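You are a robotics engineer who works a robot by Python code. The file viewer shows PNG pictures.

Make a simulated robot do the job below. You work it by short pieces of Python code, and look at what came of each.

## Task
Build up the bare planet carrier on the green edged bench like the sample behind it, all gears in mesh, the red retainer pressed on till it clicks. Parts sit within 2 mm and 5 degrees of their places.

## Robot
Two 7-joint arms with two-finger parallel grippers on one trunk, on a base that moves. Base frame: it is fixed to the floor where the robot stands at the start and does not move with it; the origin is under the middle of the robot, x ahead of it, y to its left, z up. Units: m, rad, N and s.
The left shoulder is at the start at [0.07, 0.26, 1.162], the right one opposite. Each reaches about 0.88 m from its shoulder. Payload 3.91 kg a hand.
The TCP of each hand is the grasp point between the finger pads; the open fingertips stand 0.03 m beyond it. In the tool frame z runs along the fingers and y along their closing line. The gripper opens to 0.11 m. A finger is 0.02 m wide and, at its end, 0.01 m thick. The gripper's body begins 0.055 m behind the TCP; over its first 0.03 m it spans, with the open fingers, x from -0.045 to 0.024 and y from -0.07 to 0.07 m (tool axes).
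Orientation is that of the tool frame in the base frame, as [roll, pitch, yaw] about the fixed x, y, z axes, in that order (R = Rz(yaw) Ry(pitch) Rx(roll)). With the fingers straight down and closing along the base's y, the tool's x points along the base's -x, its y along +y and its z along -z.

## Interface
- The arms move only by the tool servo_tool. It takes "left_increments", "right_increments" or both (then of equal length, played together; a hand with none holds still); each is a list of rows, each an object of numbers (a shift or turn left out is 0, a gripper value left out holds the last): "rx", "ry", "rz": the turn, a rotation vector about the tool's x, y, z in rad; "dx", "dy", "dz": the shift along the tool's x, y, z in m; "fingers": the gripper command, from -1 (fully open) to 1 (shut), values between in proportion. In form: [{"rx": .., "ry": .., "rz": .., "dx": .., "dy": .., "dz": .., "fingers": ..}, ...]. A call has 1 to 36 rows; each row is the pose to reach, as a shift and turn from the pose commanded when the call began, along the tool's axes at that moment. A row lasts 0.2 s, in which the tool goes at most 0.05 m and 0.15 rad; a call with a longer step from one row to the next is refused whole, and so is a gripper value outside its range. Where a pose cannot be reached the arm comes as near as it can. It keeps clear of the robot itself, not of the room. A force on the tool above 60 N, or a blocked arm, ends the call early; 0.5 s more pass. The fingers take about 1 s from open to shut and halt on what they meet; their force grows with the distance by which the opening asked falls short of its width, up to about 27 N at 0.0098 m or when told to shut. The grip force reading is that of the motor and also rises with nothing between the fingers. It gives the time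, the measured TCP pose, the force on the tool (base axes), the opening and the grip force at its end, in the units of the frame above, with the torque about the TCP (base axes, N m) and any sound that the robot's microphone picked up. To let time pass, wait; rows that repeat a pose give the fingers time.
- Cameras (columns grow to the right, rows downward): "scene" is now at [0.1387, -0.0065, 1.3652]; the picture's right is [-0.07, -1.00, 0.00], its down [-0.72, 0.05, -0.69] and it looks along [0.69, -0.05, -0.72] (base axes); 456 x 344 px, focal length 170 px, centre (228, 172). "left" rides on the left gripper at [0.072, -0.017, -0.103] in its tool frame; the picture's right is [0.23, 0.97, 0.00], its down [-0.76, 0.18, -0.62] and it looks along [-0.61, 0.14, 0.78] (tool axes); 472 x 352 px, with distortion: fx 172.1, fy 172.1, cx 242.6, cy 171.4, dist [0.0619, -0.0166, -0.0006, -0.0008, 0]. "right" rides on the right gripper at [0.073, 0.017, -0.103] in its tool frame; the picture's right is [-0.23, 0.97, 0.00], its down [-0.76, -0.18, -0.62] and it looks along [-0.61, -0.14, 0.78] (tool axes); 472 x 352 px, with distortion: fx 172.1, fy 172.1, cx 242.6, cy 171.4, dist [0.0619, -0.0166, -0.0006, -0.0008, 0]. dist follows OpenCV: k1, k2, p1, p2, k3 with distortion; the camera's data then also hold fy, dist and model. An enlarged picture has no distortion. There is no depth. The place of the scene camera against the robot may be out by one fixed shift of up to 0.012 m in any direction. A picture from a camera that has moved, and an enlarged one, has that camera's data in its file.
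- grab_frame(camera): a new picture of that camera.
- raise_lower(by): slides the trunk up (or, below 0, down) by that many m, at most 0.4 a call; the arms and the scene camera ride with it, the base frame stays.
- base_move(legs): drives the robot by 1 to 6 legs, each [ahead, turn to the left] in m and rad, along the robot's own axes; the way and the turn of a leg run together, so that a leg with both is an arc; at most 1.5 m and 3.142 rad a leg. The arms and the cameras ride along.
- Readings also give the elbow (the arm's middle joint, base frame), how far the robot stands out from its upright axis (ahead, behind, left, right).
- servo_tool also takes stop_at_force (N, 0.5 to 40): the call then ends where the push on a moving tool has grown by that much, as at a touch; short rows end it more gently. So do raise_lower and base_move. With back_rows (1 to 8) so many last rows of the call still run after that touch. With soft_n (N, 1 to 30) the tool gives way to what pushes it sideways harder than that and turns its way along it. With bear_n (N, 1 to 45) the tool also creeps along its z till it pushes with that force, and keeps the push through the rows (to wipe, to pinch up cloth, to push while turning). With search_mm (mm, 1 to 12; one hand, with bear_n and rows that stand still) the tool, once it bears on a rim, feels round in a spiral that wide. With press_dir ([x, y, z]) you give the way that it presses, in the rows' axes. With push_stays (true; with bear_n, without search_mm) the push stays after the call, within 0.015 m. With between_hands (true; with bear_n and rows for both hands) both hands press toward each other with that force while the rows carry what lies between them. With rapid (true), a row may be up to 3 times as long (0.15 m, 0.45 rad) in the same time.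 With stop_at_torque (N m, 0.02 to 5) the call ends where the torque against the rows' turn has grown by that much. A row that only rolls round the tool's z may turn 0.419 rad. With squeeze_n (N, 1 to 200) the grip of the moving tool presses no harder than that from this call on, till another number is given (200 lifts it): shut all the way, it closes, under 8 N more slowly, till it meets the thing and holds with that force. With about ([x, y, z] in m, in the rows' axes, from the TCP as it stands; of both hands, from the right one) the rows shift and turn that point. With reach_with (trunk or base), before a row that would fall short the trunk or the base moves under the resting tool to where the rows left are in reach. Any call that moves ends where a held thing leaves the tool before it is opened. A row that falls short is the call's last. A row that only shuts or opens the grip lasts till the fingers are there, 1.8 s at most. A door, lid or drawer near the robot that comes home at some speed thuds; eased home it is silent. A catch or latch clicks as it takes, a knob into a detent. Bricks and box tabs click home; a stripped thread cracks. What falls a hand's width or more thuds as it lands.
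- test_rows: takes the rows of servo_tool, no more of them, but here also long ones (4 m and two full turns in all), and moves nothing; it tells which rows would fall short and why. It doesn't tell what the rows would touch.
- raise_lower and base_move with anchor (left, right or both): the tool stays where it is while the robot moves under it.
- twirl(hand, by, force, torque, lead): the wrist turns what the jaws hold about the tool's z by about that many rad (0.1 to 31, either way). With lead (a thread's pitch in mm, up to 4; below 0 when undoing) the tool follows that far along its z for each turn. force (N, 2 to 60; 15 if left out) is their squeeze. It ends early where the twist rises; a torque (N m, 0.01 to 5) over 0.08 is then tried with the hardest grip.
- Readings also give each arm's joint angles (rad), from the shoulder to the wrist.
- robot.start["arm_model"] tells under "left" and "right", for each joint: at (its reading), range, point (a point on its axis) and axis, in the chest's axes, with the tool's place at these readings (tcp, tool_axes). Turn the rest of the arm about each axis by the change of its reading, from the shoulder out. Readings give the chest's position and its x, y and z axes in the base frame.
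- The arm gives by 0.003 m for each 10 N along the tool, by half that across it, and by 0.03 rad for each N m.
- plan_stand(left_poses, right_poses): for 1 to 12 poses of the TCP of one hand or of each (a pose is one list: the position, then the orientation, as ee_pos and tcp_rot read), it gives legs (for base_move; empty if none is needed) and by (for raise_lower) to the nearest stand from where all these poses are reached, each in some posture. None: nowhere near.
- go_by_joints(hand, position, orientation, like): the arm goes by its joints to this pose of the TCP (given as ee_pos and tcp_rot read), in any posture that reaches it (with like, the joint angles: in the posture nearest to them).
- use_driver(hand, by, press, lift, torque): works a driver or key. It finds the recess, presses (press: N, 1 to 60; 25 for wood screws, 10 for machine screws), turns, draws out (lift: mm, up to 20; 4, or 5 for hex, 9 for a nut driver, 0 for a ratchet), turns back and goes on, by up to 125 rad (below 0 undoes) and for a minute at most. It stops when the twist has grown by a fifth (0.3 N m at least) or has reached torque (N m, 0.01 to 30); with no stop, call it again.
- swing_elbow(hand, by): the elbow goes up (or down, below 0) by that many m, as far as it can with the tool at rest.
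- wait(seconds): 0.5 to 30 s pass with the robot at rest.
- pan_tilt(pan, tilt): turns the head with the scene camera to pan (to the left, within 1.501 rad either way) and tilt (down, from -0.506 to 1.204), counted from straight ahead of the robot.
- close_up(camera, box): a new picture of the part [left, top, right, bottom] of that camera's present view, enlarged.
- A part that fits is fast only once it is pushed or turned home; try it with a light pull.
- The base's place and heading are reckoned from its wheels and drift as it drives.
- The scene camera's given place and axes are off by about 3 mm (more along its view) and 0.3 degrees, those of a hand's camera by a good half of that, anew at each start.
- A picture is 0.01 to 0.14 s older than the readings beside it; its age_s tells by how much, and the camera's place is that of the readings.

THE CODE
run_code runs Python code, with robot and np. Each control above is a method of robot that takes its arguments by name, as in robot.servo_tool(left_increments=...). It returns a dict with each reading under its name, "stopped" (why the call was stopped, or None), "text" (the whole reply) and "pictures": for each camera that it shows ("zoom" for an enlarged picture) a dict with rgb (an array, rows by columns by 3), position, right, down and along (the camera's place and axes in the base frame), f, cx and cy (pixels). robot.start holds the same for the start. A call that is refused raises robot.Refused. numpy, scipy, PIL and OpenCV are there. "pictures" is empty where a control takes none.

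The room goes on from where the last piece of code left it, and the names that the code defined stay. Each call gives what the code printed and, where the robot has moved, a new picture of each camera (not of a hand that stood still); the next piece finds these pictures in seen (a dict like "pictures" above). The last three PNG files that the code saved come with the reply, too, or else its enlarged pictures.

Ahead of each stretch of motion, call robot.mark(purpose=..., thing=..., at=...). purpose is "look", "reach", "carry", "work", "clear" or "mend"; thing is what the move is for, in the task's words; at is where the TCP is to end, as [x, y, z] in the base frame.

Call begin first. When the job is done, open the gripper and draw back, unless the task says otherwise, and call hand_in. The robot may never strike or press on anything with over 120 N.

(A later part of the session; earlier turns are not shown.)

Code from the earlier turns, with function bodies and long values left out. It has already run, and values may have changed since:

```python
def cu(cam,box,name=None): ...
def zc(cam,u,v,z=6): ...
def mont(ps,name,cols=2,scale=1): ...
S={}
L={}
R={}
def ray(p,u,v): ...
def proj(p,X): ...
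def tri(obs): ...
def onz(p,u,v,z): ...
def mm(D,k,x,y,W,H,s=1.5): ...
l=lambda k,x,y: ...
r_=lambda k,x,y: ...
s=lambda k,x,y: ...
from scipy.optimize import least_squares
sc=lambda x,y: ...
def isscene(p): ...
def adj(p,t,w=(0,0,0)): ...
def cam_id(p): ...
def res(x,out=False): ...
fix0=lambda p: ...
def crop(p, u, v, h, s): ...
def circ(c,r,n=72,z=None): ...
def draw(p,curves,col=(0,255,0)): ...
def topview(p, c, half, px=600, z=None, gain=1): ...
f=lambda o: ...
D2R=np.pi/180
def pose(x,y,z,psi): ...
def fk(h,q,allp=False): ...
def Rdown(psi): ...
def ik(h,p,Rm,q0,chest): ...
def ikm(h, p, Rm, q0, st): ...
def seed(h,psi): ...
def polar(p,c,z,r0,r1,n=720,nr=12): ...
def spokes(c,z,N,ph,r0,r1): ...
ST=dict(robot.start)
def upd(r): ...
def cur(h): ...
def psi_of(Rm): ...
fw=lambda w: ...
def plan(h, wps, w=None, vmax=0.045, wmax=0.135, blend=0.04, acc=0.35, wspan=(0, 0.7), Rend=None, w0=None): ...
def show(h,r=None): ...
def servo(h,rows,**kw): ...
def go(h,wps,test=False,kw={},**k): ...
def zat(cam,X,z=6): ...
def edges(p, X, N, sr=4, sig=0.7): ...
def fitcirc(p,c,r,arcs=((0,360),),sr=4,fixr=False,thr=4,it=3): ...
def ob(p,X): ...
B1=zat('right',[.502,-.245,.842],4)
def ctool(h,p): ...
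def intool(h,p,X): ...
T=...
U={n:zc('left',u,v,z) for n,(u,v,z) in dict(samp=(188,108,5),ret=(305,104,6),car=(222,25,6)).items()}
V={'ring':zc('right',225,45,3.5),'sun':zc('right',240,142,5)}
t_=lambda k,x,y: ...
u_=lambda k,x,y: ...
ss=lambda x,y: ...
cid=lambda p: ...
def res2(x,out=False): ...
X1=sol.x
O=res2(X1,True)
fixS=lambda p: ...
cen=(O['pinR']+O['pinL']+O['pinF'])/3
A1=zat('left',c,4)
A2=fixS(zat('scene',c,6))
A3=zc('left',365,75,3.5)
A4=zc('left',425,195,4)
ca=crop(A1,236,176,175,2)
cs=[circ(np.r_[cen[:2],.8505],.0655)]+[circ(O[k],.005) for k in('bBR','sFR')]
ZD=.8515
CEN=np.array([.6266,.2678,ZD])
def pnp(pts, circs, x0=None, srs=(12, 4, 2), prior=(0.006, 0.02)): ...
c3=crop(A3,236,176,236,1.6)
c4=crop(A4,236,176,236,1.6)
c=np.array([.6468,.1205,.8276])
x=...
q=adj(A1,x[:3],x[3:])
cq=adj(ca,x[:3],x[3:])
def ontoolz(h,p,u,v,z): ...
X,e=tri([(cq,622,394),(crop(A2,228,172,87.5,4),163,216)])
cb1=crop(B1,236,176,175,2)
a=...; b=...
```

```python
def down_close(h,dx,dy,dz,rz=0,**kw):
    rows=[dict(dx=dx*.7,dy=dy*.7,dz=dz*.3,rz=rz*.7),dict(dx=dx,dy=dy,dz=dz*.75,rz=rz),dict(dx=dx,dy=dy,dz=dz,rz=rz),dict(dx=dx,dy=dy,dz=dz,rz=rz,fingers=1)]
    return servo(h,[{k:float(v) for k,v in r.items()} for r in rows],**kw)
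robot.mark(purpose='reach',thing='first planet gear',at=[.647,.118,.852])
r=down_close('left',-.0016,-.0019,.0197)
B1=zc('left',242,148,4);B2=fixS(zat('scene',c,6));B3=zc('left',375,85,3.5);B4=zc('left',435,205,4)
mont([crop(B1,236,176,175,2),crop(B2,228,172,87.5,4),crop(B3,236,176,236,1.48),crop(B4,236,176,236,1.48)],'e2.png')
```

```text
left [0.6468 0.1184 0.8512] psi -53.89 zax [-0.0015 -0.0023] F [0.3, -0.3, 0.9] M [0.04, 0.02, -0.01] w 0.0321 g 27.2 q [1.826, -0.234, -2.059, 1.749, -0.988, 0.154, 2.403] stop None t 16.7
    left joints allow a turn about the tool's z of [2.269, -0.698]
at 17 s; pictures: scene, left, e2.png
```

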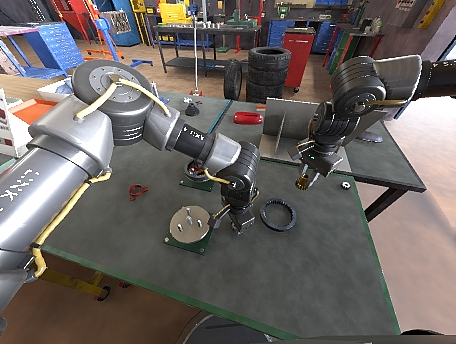

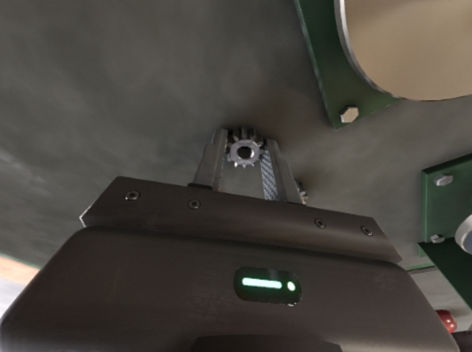

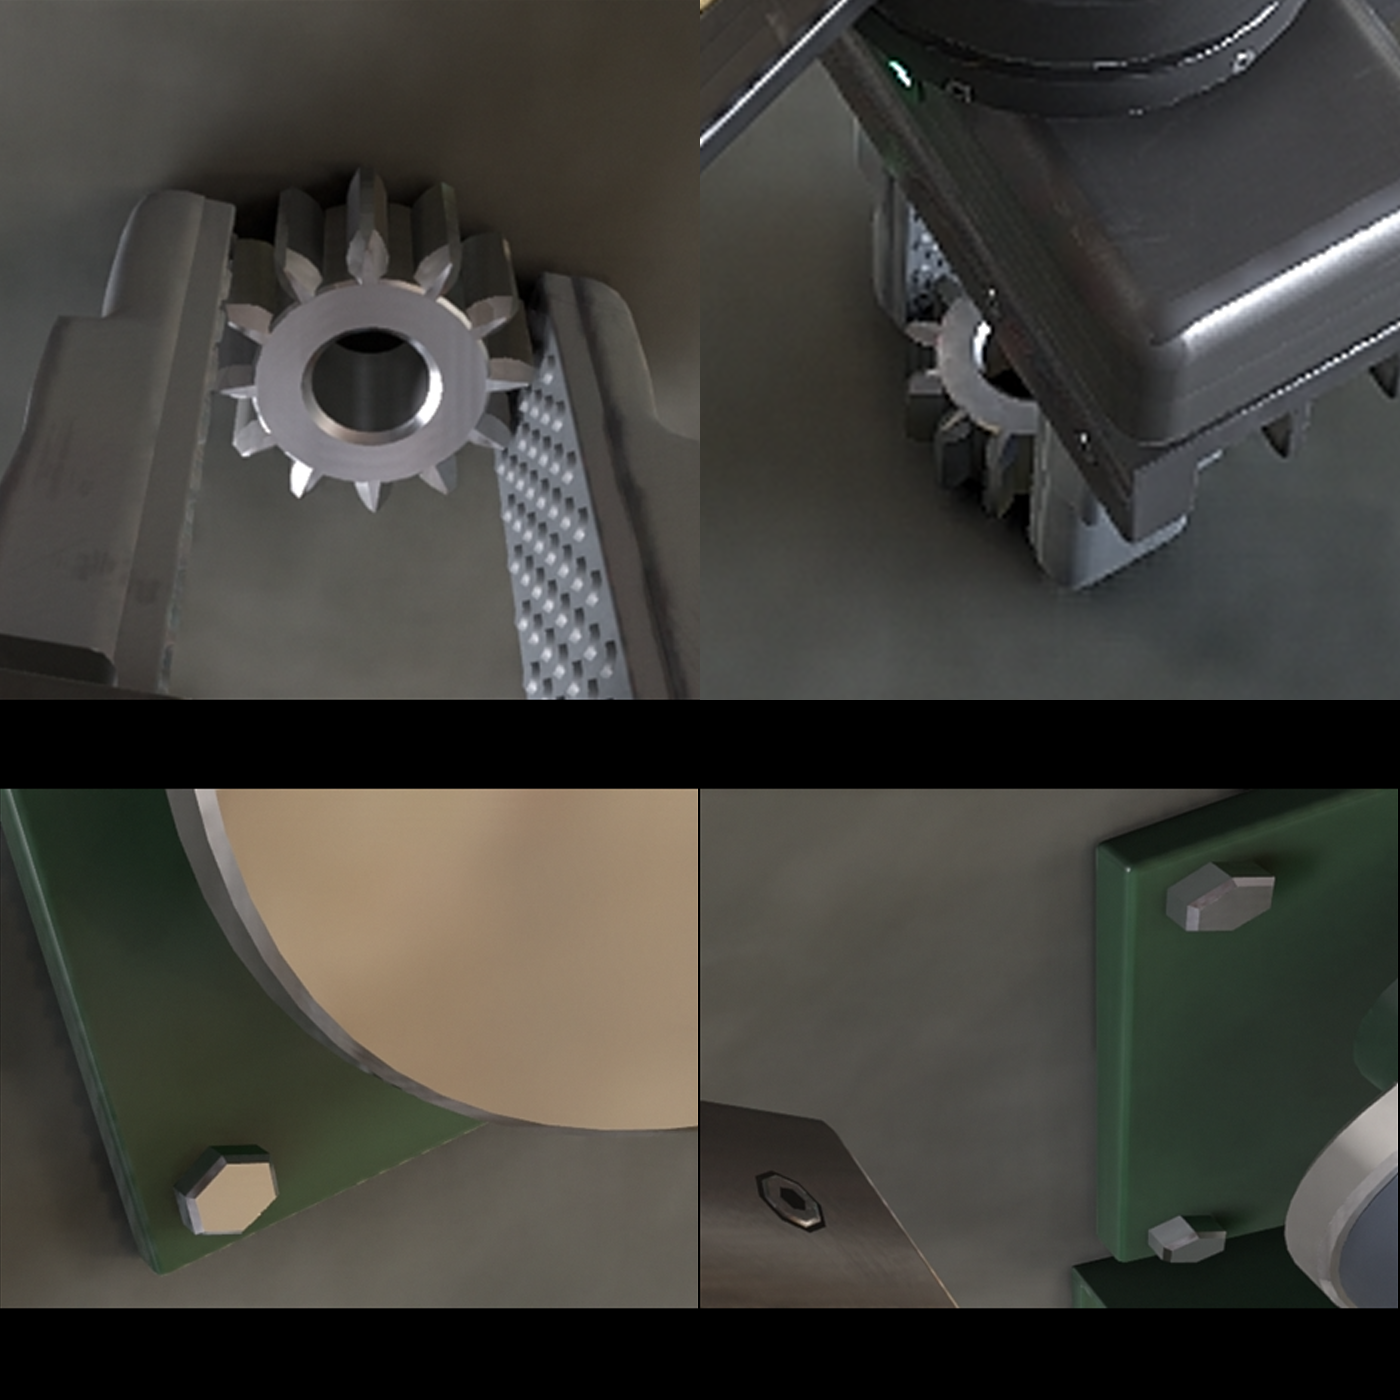

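```python
cb=crop(B1,236,176,175,2);c3=crop(B3,236,176,236,1.48);c4=crop(B4,236,176,236,1.48)
o=fitcirc(adj(B1,x[:3],x[3:]),onz(adj(cb,x[:3],x[3:]),372,386,.8276),.0125,sr=3);print(o)
cS=fitcirc(B2,c,.0124,arcs=((60,170),),fixr=True,sr=2);print(cS)
x=pnp([(*ob(adj(B1,x[:3],x[3:]),o[0]),c),(c3,237,1198-700,O['bBR']),(c4,535,908-700,O['sFR']),(c4,496,1246-700,O['sBR'])],[(B3,CEN,.0648,((-150,30),))],srs=(4,2))
q=adj(B1,x[:3],x[3:]);o=fitcirc(q,c,.0125,sr=3);G=intool('left',q,o[0]);print(o,G)
def tcp_for(X,G,psi): return np.array(X)-Rdown(psi)@G
offL=cur('left')[0]-ctool('left',q)[0];print('reading - true',offL)
tg=tcp_for([O['pinL'][0],O['pinL'][1],.895+.018],G,-39.4)+offL;print(tg)
p0=cur('left')[0]
wp=[(p0[0],p0[1],.96,-54),(tg[0],tg[1],.96,-39.4),(*tg,-39.4)]
go('left',wp,test=True)
robot.mark(purpose='carry',thing='first planet gear',at=[float(tg[0]),float(tg[1]),.893])
r=go('left',wp,blend=.05)
def carmodel(): return [circ(CEN,.0648)]+[circ(O[k],.0037) for k in('pinR','pinL','pinF')]+[circ(O[k],.006,z=ZD) for k in('pinR','pinL','pinF')]+[circ(O['pinC'],.0045)]+[circ(O[k],.005) for k in('bFL','bFR','bBR')]
A1=zc('left',242,140,2.2);A2=fixS(zat('scene',O['pinL'],6))
mont([draw(crop(adj(A1,x[:3],x[3:]),236,176,236,2),carmodel()),draw(crop(A2,228,172,150,2.5),carmodel())],'e2.png')
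```

```text
(array([0.6483, 0.1208, 0.8276]), 0.01254, 0.25, 103)
(array([0.648 , 0.1216, 0.8276]), 0.0124, 0.17, 37)
pnp [-0.0052  0.0134  0.0044 -0.0806  0.0087  0.0042] pt res [  1.2   1.4  -2.7 -10.2   3.1   0.1  -2.6   0.3] edges 3 rms 3.01
(array([0.647 , 0.1206, 0.8276]), 0.01257, 0.51, 49) [-0.0033  0.0036  0.0316]
reading - true [ 0.0044 -0.0053 -0.0079]
[0.5998 0.2836 0.9367]
9 every row is in reach
left [0.6003 0.2846 0.938 ] psi -39.45 zax [ 0.0063 -0.0018] F [-1.1, 0.1, -1.0] M [-0.02, -0.02, 0.03] w 0.0321 g 26.6 q [2.025, 0.241, -2.002, 2.262, -1.054, 0.145, 2.655] stop None t 18.9
    left joints allow a turn about the tool's z of [5.585, -0.349]
at 19 s; pictures: scene, left, e2.png
```

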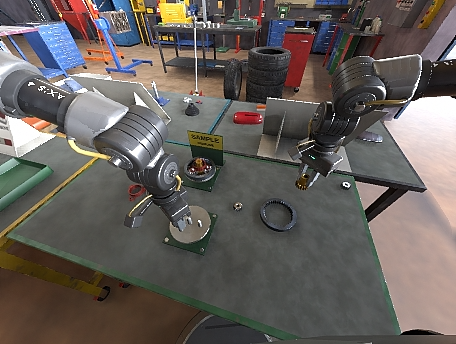

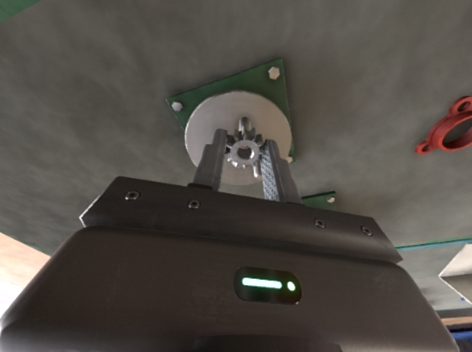

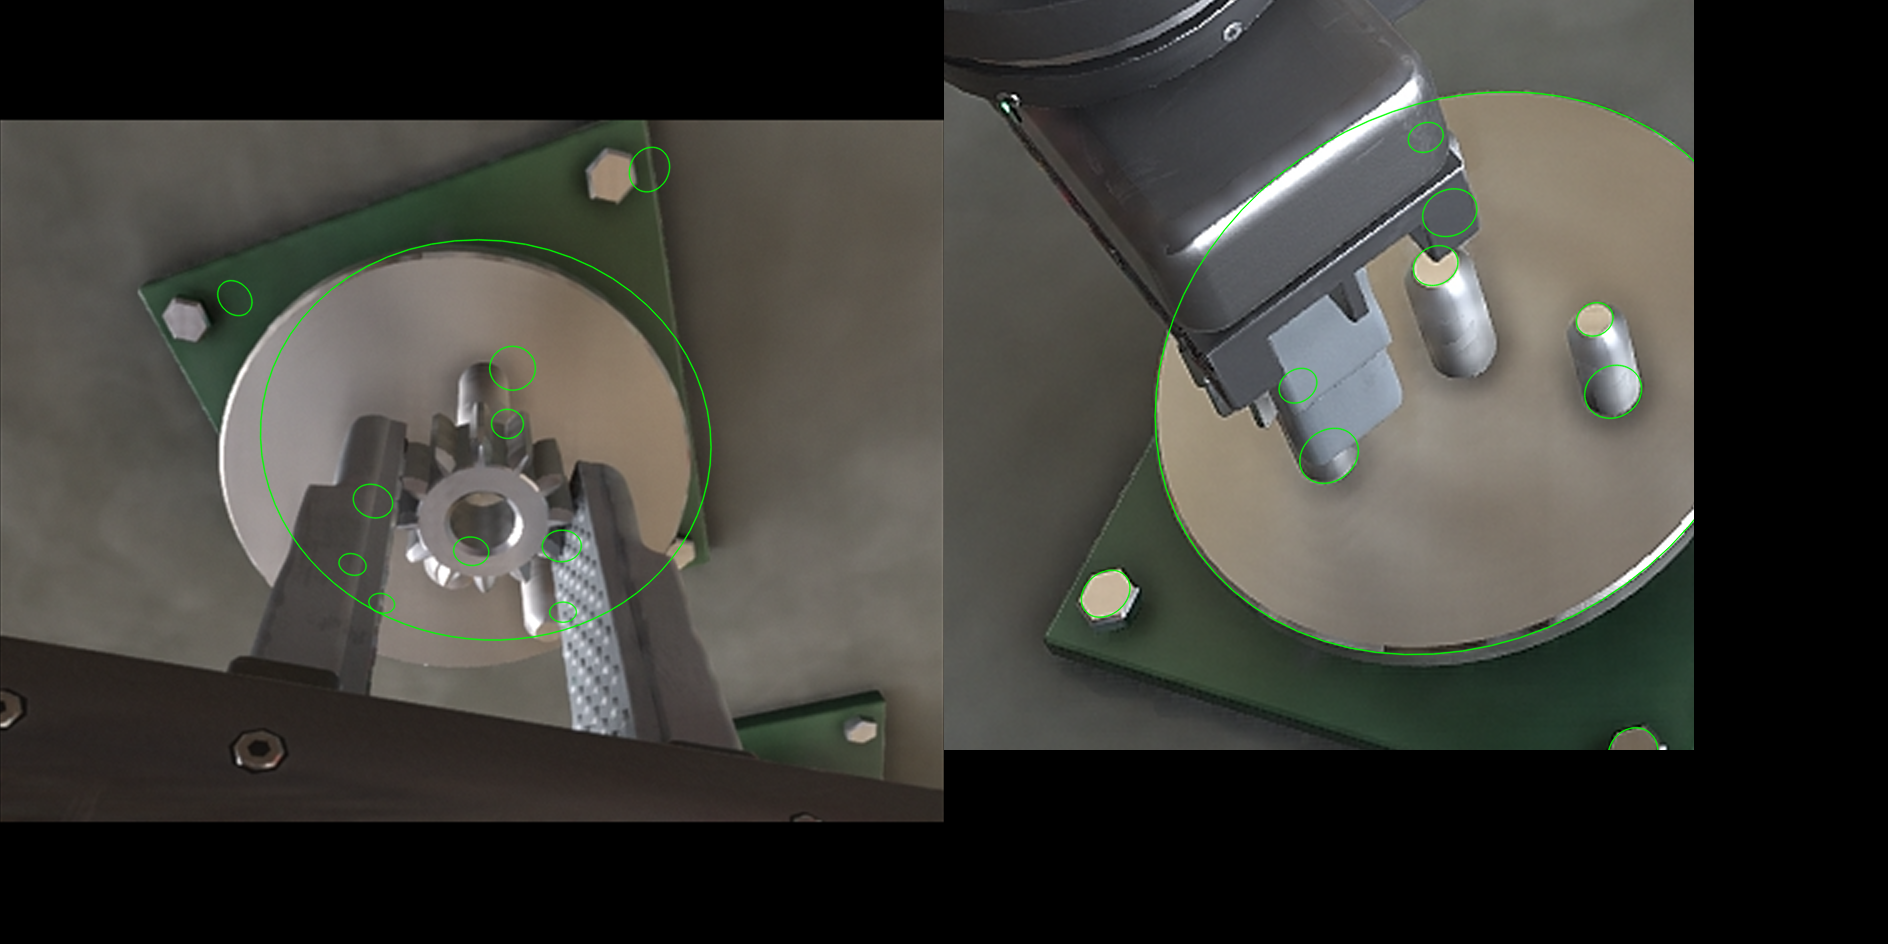

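```python
xa=np.array([-0.0038,0.0047,-0.004,-0.0035,-0.0001,-0.0032])
uv=proj(adj(B1,xa[:3],xa[3:]),[.6483,.1208,.8276])[0]
x=pnp([(B1,*uv,np.array([.648,.1214,.8276])),(c3,237,1198-700,O['bBR']),(c4,535,908-700,O['sFR']),(c4,496,1246-700,O['sBR'])],[(B3,CEN,.0648,((-150,30),))],srs=(4,2))
q=adj(B1,x[:3],x[3:]);o=fitcirc(q,np.array([.648,.1214,.8276]),.0125,sr=3);G=intool('left',q,o[0]);print(o,G,ctool('left',q))
def toolpic(h,p):
    # picture expressed in a z-up tool frame: (-x, y, -z) of the tool
    q=dict(p);F=np.diag([-1.,1,-1]);a,b=ctool(h,p)
    q['position']=F@b.T@(p['position']-a)
    for k in('right','down','along'):q[k]=F@b.T@p[k]
    return q
Ft=np.array([-1.,1,-1])
B5=zc('left',244,150,6)
print('in hand now',fitcirc(toolpic('left',B5),G*Ft,.0125,sr=3))
c1=crop(A1,236,176,236,2)
A5=zc('left',238,135,3.2)
x=pnp([(c1,611,176,O['bFL']),(c1,184,319,O['bFR']),(c1,862,732,O['sFL'])],[(A5,CEN,.0648,((45,265),(-40,5)))],srs=(4,2))
q=adj(A5,x[:3],x[3:]);a,b=ctool('left',q);print(a,b[:,2],psi_of(b))
g=a+b@G;print('gear top',g,'pin',O['pinL'],'move in tool',b.T@(O['pinL']-(a+b@(G+[0,0,.018]))))
mont([draw(crop(q,236,176,176,3),carmodel()+[circ(g,.0125)])],'e2.png',1)
```

```text
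pnp [-0.0046  0.0054 -0.004  -0.0046 -0.0026 -0.0016] pt res [ 0.4  0.2 -1.5 -0.2  0.8 -1.6 -0.6  0.9] edges 19 rms 0.54
(array([0.648 , 0.1213, 0.8276]), 0.01256, 0.25, 102) [-0.0036  0.0024  0.0198] (array([0.6439, 0.123 , 0.8474]), array([[-0.5866,  0.8099,  0.0011],
       [ 0.8099,  0.5866, -0.0065],
       [-0.0059, -0.0029, -1.    ]]))
in hand now (array([ 0.0036,  0.0024, -0.0198]), 0.01253, 0.25, 99)
pnp [-0.004   0.0042 -0.0041  0.0038 -0.0036 -0.003 ] pt res [2.9 0.7 0.6 4.1 0.4 0.1] edges 88 rms 0.61
[0.5955 0.2886 0.9354] [ 0.0073  0.0019 -1.    ] -39.59541114580944
gear top [0.6    0.2882 0.9156] pin [0.6002 0.2895 0.8828] move in tool [0.0008 0.001  0.0148]
at 19 s; pictures: e2.png
```

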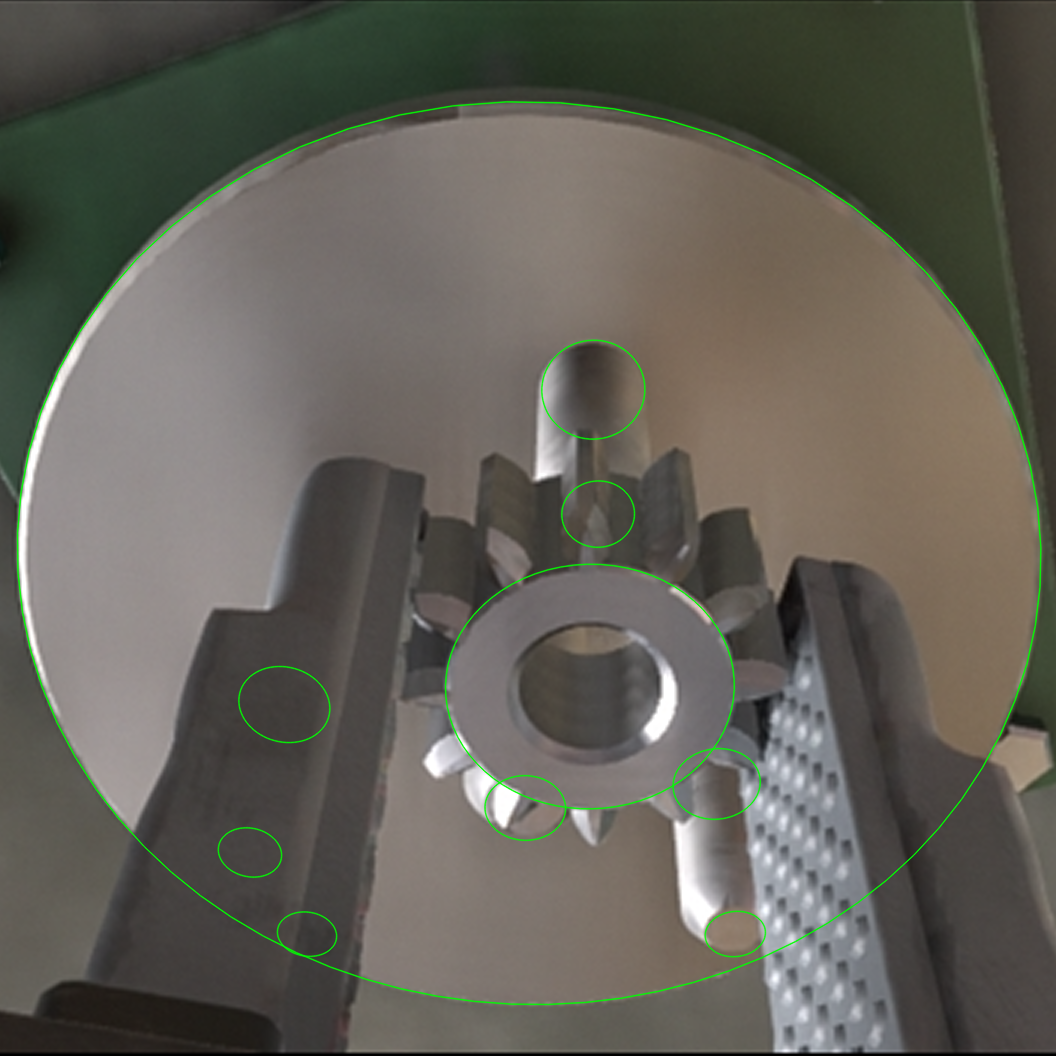

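```python
def lower(h,dx,dy,dz,b=None,rz=0,force=10,n=None,**kw):
    v=np.array([0,0,1.]) if b is None else b.T@[0,0,-1.]
    n=n or max(2,int(np.ceil(dz/.005)))
    rows=[]
    for i in range(1,n+1):
        k=min(1,i/2);d=v*dz*i/n
        rows.append(dict(dx=float(dx*k+d[0]),dy=float(dy*k+d[1]),dz=float(d[2]),rz=float(rz*k)))
    return servo(h,rows,stop_at_force=force,**kw)
robot.mark(purpose='carry',thing='first planet gear',at=[.600,.2856,.892])
r=lower('left',.0006,.0008,.0475,b)
print(r['text'][:300])
A1=zc('left',242,150,2.2);A2=fixS(zat('scene',O['pinL'],6))
mont([crop(A1,236,176,236,1.6),crop(A2,228,172,150,2.5)],'e2.png')
```

```text
left [0.5994 0.2847 0.8939] psi -39.45 zax [ 0.0063 -0.0018] F [-0.4, -0.3, 1.1] M [0.02, 0.04, -0.02] w 0.0321 g 26.4 q [1.915, 0.222, -2.049, 2.234, -1.054, 0.026, 2.628] stop stopped in row 10 (left hand): the force on the tool changed by as much as was asked; the commanded pose now lies on the row's line, as far along as the tool got t 21.7
    left joints allow a turn about the tool's z of [5.585, -0.349]
    stopped in row 10 (left hand) the force on the tool changed by as much as was asked; the commanded pose now lies on the row's line, as far along as the tool got
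time_s: 21.7
left_ee_pos: [0.5994, 0.2847, 0.8939]
left_tcp_rot: [3.139, 0.006, 2.453]
left_contact_force: [-0.4, -0.3, 1.1]
left_moment: [0.02, 0.04, -0.02]
left_grip_width: 0.0321
left_grasp_force: 26.4
left_joint angles: [1.915, 0.222, -2.049, 2.234, -1.054, 0.026, 2.628]
left_elbow: [0.5968, 0.4
at 22 s; pictures: scene, left, e2.png
```

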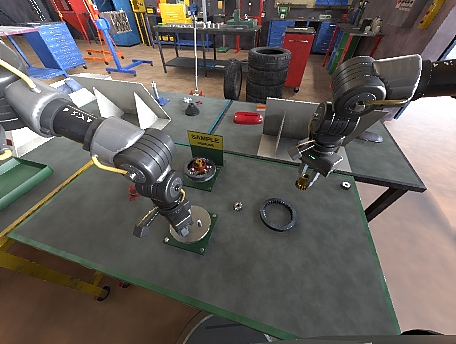

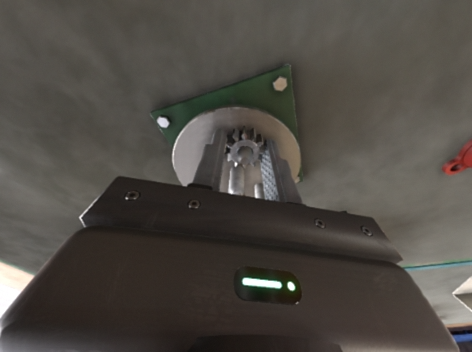

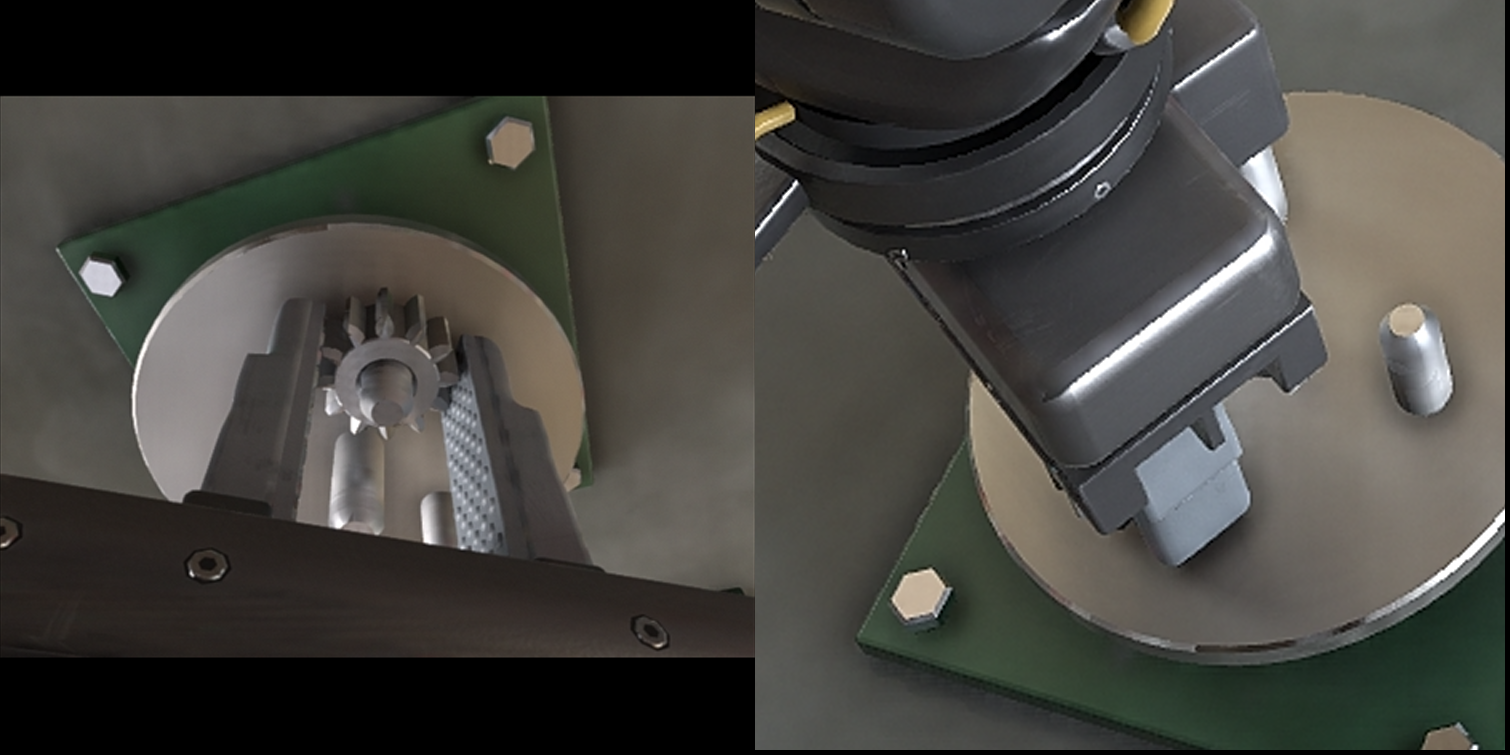

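```python
def release_go(h,w,wps,**k):
    rows=[dict(fingers=fw(w))]+plan(h,wps,**k)
    t=robot.test_rows(**{h+'_increments':rows})['text'];print(len(rows),t)
    assert 'every row' in t
    return servo(h,rows)
p0=cur('left')[0];c=np.array([.7245,.1202,.8277])
robot.mark(purpose='clear',thing='first planet gear',at=[float(v) for v in p0])
r=servo('left',[dict(fingers=fw(.05))])
wp=[(p0[0],p0[1],.97,-39.4),(.7235,.1165,.945,-133),(.7235,.1165,.872,-133)]
go('left',wp,test=True)
robot.mark(purpose='reach',thing='second planet gear',at=[.7235,.1165,.852])
r=go('left',wp)
A1=zat('left',c,4);A2=fixS(zat('scene',O['pinC'],6))
cs=spokes(c,c[2],12,2,.0175,.024)+[circ(c,.0124)]
gL=np.r_[O['pinL'][:2],ZD+.018]
mont([draw(crop(A1,236,176,175,2),cs),draw(crop(A2,228,172,175,2),spokes(gL,gL[2],12,5.6,.0175,.024)+[circ(gL,.0125)])],'e2.png')
```

```text
left [0.5985 0.2847 0.8942] psi -39.45 zax [ 0.0063 -0.0018] F [-0.8, 0.2, -0.2] M [-0.04, 0.0, 0.02] w 0.0504 g 0.0 q [1.915, 0.22, -2.049, 2.238, -1.054, 0.026, 2.632] stop None t 22.2
    left_mean force [-0.03, 0.17, 0.71]
    right_mean force [-0.25, 0.25, -2.02]
    left joints allow a turn about the tool's z of [5.585, -0.349]
17 every row is in reach
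left [0.7244 0.1155 0.8687] psi -133.19 zax [-0.004  0.001] F [-0.2, -1.1, -0.2] M [0.03, 0.01, 0.01] w 0.0504 g 0.1 q [1.845, -0.274, -2.117, 1.438, -0.983, 0.34, 0.796] stop None t 26.0
    left joints allow a turn about the tool's z of [1.571, -2.443]
at 26 s; pictures: scene, left, e2.png
```

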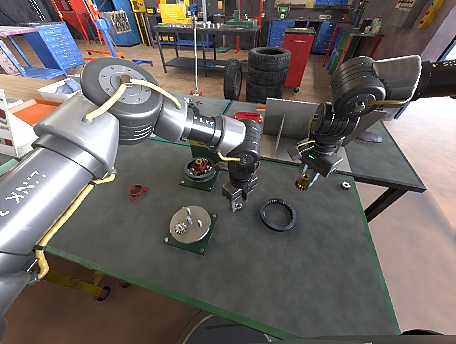

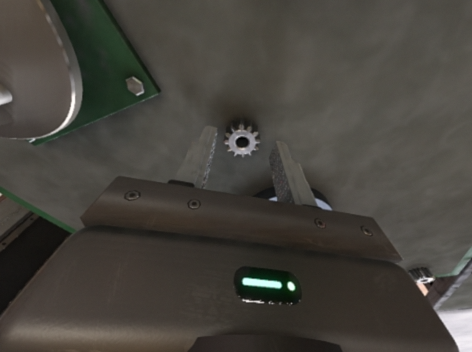

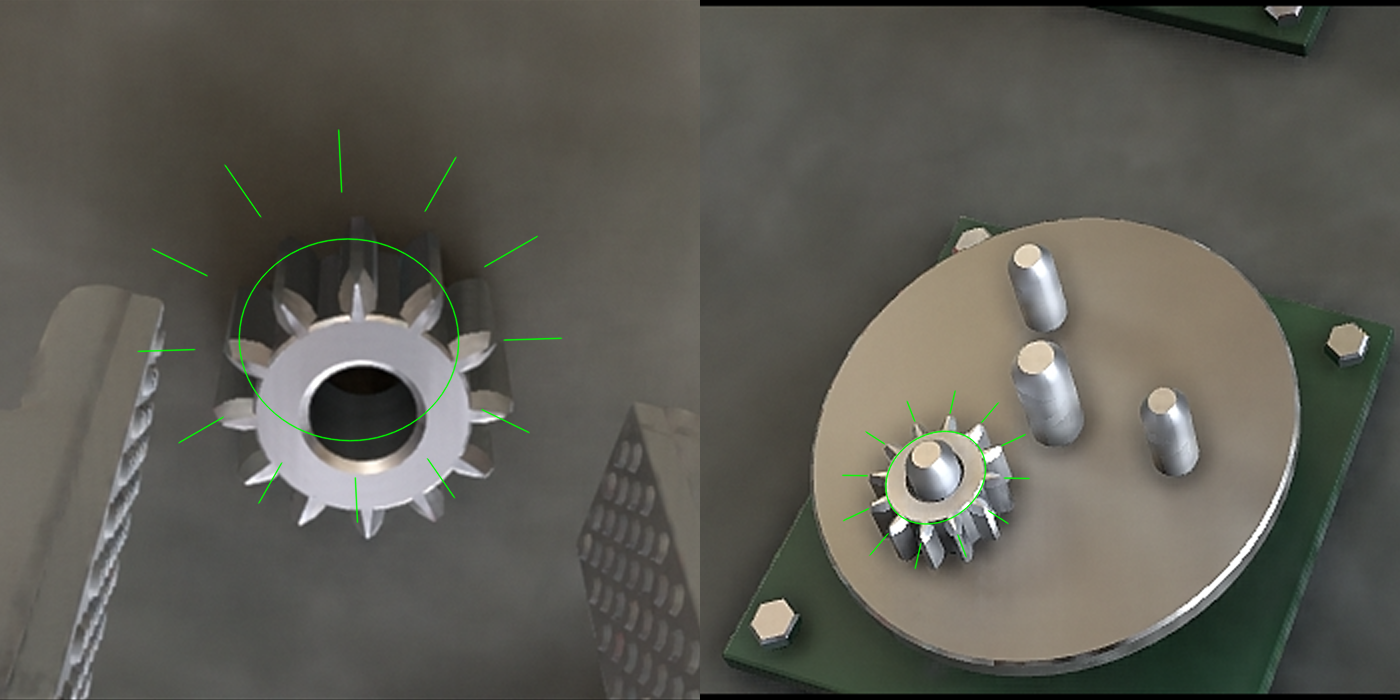

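```python
ca=crop(A1,236,176,175,2)
for dz in(-.002,-.004,-.006):
    q=adj(A1,[0,0,dz]);o=fitcirc(q,onz(adj(ca,[0,0,dz]),363,416,c[2]),.0125,sr=3);print(o,intool('left',q,o[0]))
A3=zc('left',85,90,3);A4=zc('left',420,270,6);A2=fixS(zat('scene',c,6))
c3=crop(A3,236,176,236,1.5);c4=crop(A4,236,176,236,1.5)
mont([c3,c4,crop(A2,228,172,87.5,4)],'e2.png',3)
```

```text
(array([0.7219, 0.1123, 0.8277]), 0.01267, 0.29, 112) [-0.0051  0.0006  0.0392]
(array([0.7225, 0.1133, 0.8277]), 0.01251, 0.26, 112) [-0.004   0.0004  0.0372]
(array([0.723 , 0.1143, 0.8277]), 0.01237, 0.29, 111) [-0.0029  0.0001  0.0352]
at 26 s; pictures: none, as the robot has not moved
```

```python
robot.mark(purpose='reach',thing='second planet gear',at=[.7227,.1166,.8513])
r=down_close('left',-.0004,-.002,.0174)
assert .030<ST['left_grip_width']<.034
B5=zc('left',244,150,6)
for z in(.019,.020,.021):print('in hand',fitcirc(toolpic('left',B5),np.r_[(G*Ft)[:2],-z],.0125,sr=10,it=5))
p0=cur('left')[0]
tg=np.array([O['pinF'][0]-.0018,O['pinF'][1]-.0038,.934])
wp=[(p0[0],p0[1],.96,-133),(tg[0],tg[1],.96,-129.4),(*tg,-129.4)]
robot.mark(purpose='carry',thing='second planet gear',at=[float(tg[0]),float(tg[1]),.893])
r=go('left',wp,blend=.05)
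A1=zc('left',242,140,2);A2=fixS(zat('scene',O['pinF'],6))
mont([draw(crop(adj(A1,[0,.004,-.004]),236,176,236,2),carmodel()),draw(crop(A2,228,172,150,2.5),carmodel())],'e3.png')
```

```text
left [0.723  0.116  0.8534] psi -133.07 zax [-0.0047  0.0017] F [-0.2, -0.1, -0.1] M [0.0, -0.01, 0.0] w 0.0324 g 26.8 q [1.78, -0.264, -2.08, 1.419, -1.038, 0.284, 0.763] stop None t 28.0
    left joints allow a turn about the tool's z of [1.92, -2.443]
in hand (array([ 0.0024,  0.0023, -0.019 ]), 0.01207, 0.25, 114)
in hand (array([ 0.0031,  0.0024, -0.02  ]), 0.01216, 0.25, 114)
in hand (array([ 0.0037,  0.0026, -0.021 ]), 0.01227, 0.24, 114)
left [0.6555 0.2792 0.9337] psi -129.52 zax [0.0021 0.0035] F [0.5, 0.0, -0.7] M [-0.03, 0.01, 0.02] w 0.0324 g 27.2 q [1.969, 0.222, -1.991, 2.037, -1.11, 0.201, 0.901] stop None t 30.2
    left joints allow a turn about the tool's z of [4.014, -2.094]
at 30 s; pictures: scene, left, e3.png
```

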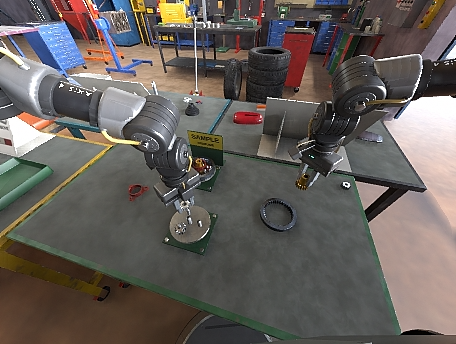

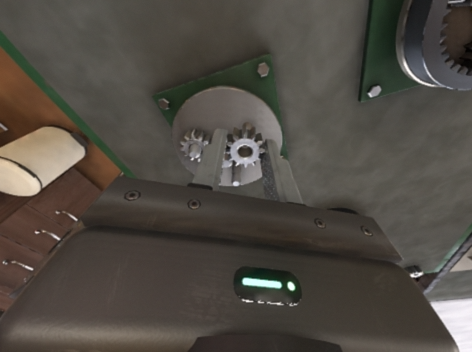

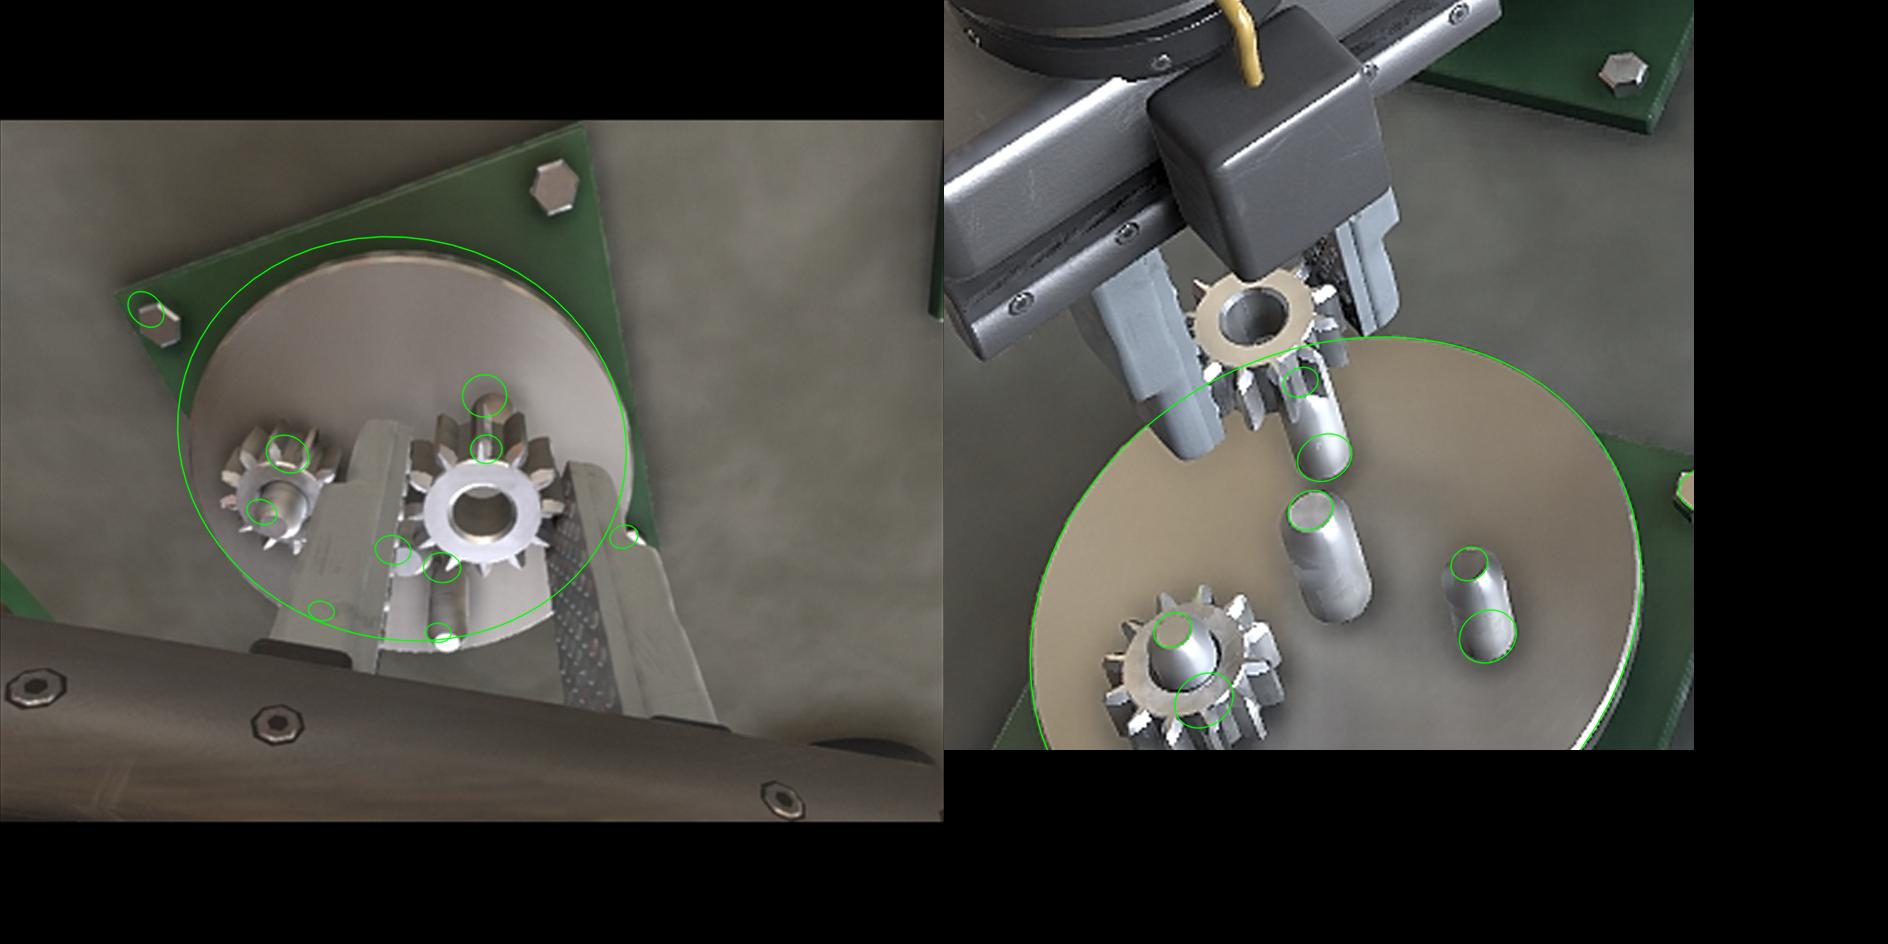

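```python
O['bBL']=O['bFL']+O['bBR']-O['bFR']
c1=crop(A1,236,176,236,2);A5=zc('left',229,135,3.2);B5=zc('left',244,150,6)
x=pnp([(c1,158,326,O['bFL']),(c1,556,187,O['bBL']),(c1,447,642,O['pinR']),(c1,273,524,O['pinL']),(c1,405,562,O['pinC'])],[(A5,CEN,.0648,((-40,190),(225,265)))],srs=(4,2))
q=adj(B5,x[:3],x[3:]);a,b=ctool('left',q);print(a,b[:,2],psi_of(b))
o1=fitcirc(q,a+b@[-.0031,.0024,.020],.0122,sr=3);print(o1)
c2=crop(A2,228,172,150,2.5)
o2=fitcirc(A2,onz(c2,1254-944,316,o1[0][2]),.0124,sr=2,arcs=((40,320),));print(o2)
g,e=tri([ob(q,o1[0]),ob(A2,o2[0])]);G2=b.T@(g-a);print(g,e,G2)
for GG in(G2,np.array([-.0037,.0026,.021])):print('move in tool',b.T@(O['pinF']-(a+b@(GG+[0,0,.018]))))
mont([draw(crop(adj(A5,x[:3],x[3:]),236,176,176,2.2),carmodel()),draw(crop(q,236,176,176,2.2),[circ(o1[0],o1[1])])],'e2.png',2)
```

```text
pnp [-0.0011  0.007  -0.0034  0.0095 -0.0046 -0.0009] pt res [ 0.5 -0.6 -3.3  2.8 -0.   3.3  0.9  2.3 -2.2  1.8] edges 87 rms 0.77
[0.6567 0.2878 0.9308] [ 0.006   0.0114 -0.9999] -129.64438638736337
(array([0.6567, 0.2842, 0.9108]), 0.01212, 0.25, 114)
(array([0.6566, 0.2842, 0.9108]), 0.01253, 0.25, 94)
[0.6567 0.2842 0.9107] [np.float64(0.0), np.float64(0.0)] [-0.0031  0.0024  0.0201]
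move in tool [-0.0023  0.0043  0.0098]
move in tool [-0.0017  0.0041  0.0089]
at 30 s; pictures: e2.png
```

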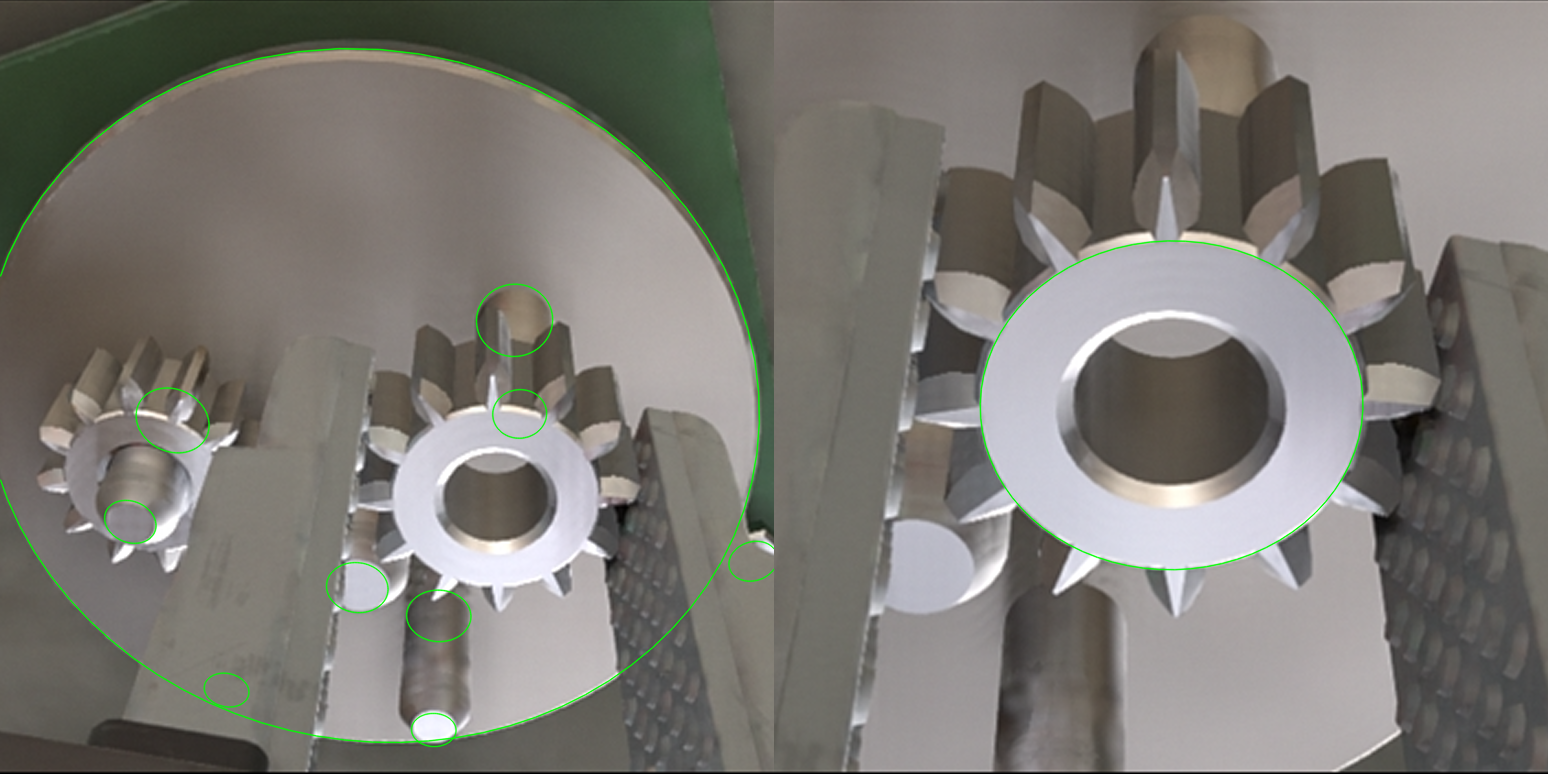

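```python
r=lower('left',-.0021,.0042,.0418,b,n=11)
A1=zc('left',242,150,2.5);A2=fixS(zat('scene',O['pinF'],6))
mont([crop(A1,236,176,236,1.6),crop(A2,228,172,150,2.5)],'e2.png')
```

```text
left [0.658  0.2753 0.8932] psi -129.35 zax [-0.0024  0.0059] F [-4.3, 2.5, 1.2] M [0.02, 0.07, -0.02] w 0.0324 g 26.9 q [1.881, 0.188, -2.025, 1.995, -1.098, 0.127, 0.885] stop stopped in row 11 (left hand): the force on the tool changed by as much as was asked; the commanded pose now lies on the row's line, as far along as the tool got t 33.2
    left joints allow a turn about the tool's z of [4.014, -2.094]
    stopped in row 11 (left hand) the force on the tool changed by as much as was asked; the commanded pose now lies on the row's line, as far along as the tool got
at 33 s; pictures: scene, left, e2.png
```

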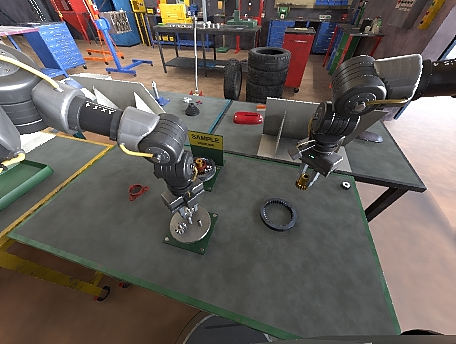

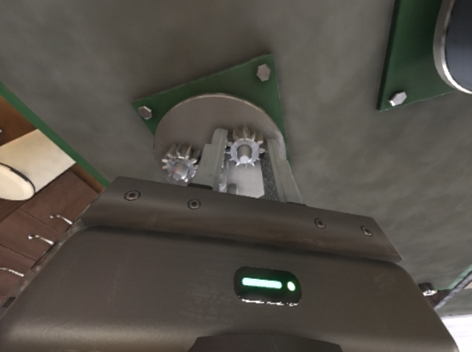

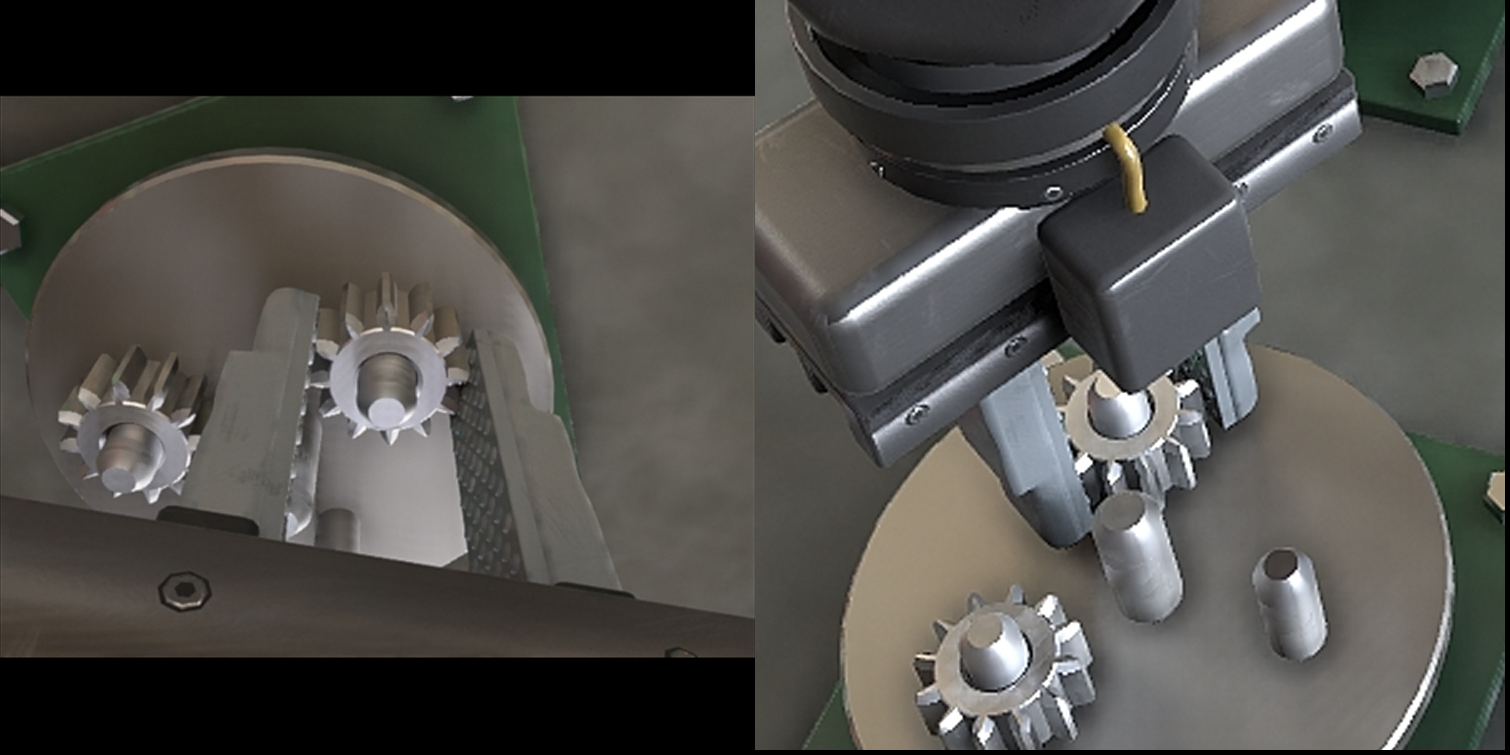

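```python
V1=toolpic('right',zc('right',240,142,5))
for z in(.005,.0072):print(fitcirc(V1,np.array([-.0006,-.0018,-z]),.0127,sr=8,it=5))
o=fitcirc(V1,np.array([-.0006,-.0018,-.0072]),.0127,sr=8,it=5)
cs_=o[0]-[0,0,.032]
print(fitcirc(V1,cs_,.0163,sr=4,arcs=((110,230),)))
ims=[draw(topview(V1,cs_,.028,700,gain=1.4),spokes(cs_,cs_[2],15,164,.014,.026)+[circ(cs_,.0163),circ(cs_,.013)])]
Tr=fixS(zc('scene',138,191));Ur=adj(U['ret'],X1[24:27],X1[27:30])
for p_ in(Tr,Ur):
    o=fitcirc(p_,O['ret'],.0225,sr=3);print(o,fitcirc(p_,O['ret'],.0255,sr=2))
    cr=o[0]
    for zz in(.8155,):
        lug=[cr+[.0343*np.cos(a),.0343*np.sin(a),zz-cr[2]] for a in np.radians([59.3,179.3,-60.7])]
    u,v=proj(p_,cr-[0,0,.008])[0]
    ims.append(draw(crop(p_,u,v,70 if p_ is Tr else 116,5 if p_ is Tr else 3),[circ(cr,.0225),circ(cr,.0255),circ(cr,.0255,z=zz)]+[circ(k,.0065) for k in lug]+[circ(k,.011) for k in lug]))
mont(ims,'e2.png',3)
```

```text
(array([-0.0021, -0.0014, -0.005 ]), 0.01247, 0.12, 119)
(array([-0.0006, -0.0018, -0.0072]), 0.01272, 0.14, 119)
(array([ 0.0003, -0.0021, -0.0392]), 0.01718, 0.23, 34)
(array([0.7523, 0.5287, 0.8282]), 0.02286, 0.23, 120) (array([0.7523, 0.5286, 0.8282]), 0.02615, 0.16, 120)
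(array([0.7523, 0.5288, 0.8282]), 0.02277, 0.09, 120) (array([0.7524, 0.529 , 0.8282]), 0.02613, 0.23, 120)
at 33 s; pictures: none, as the robot has not moved
```

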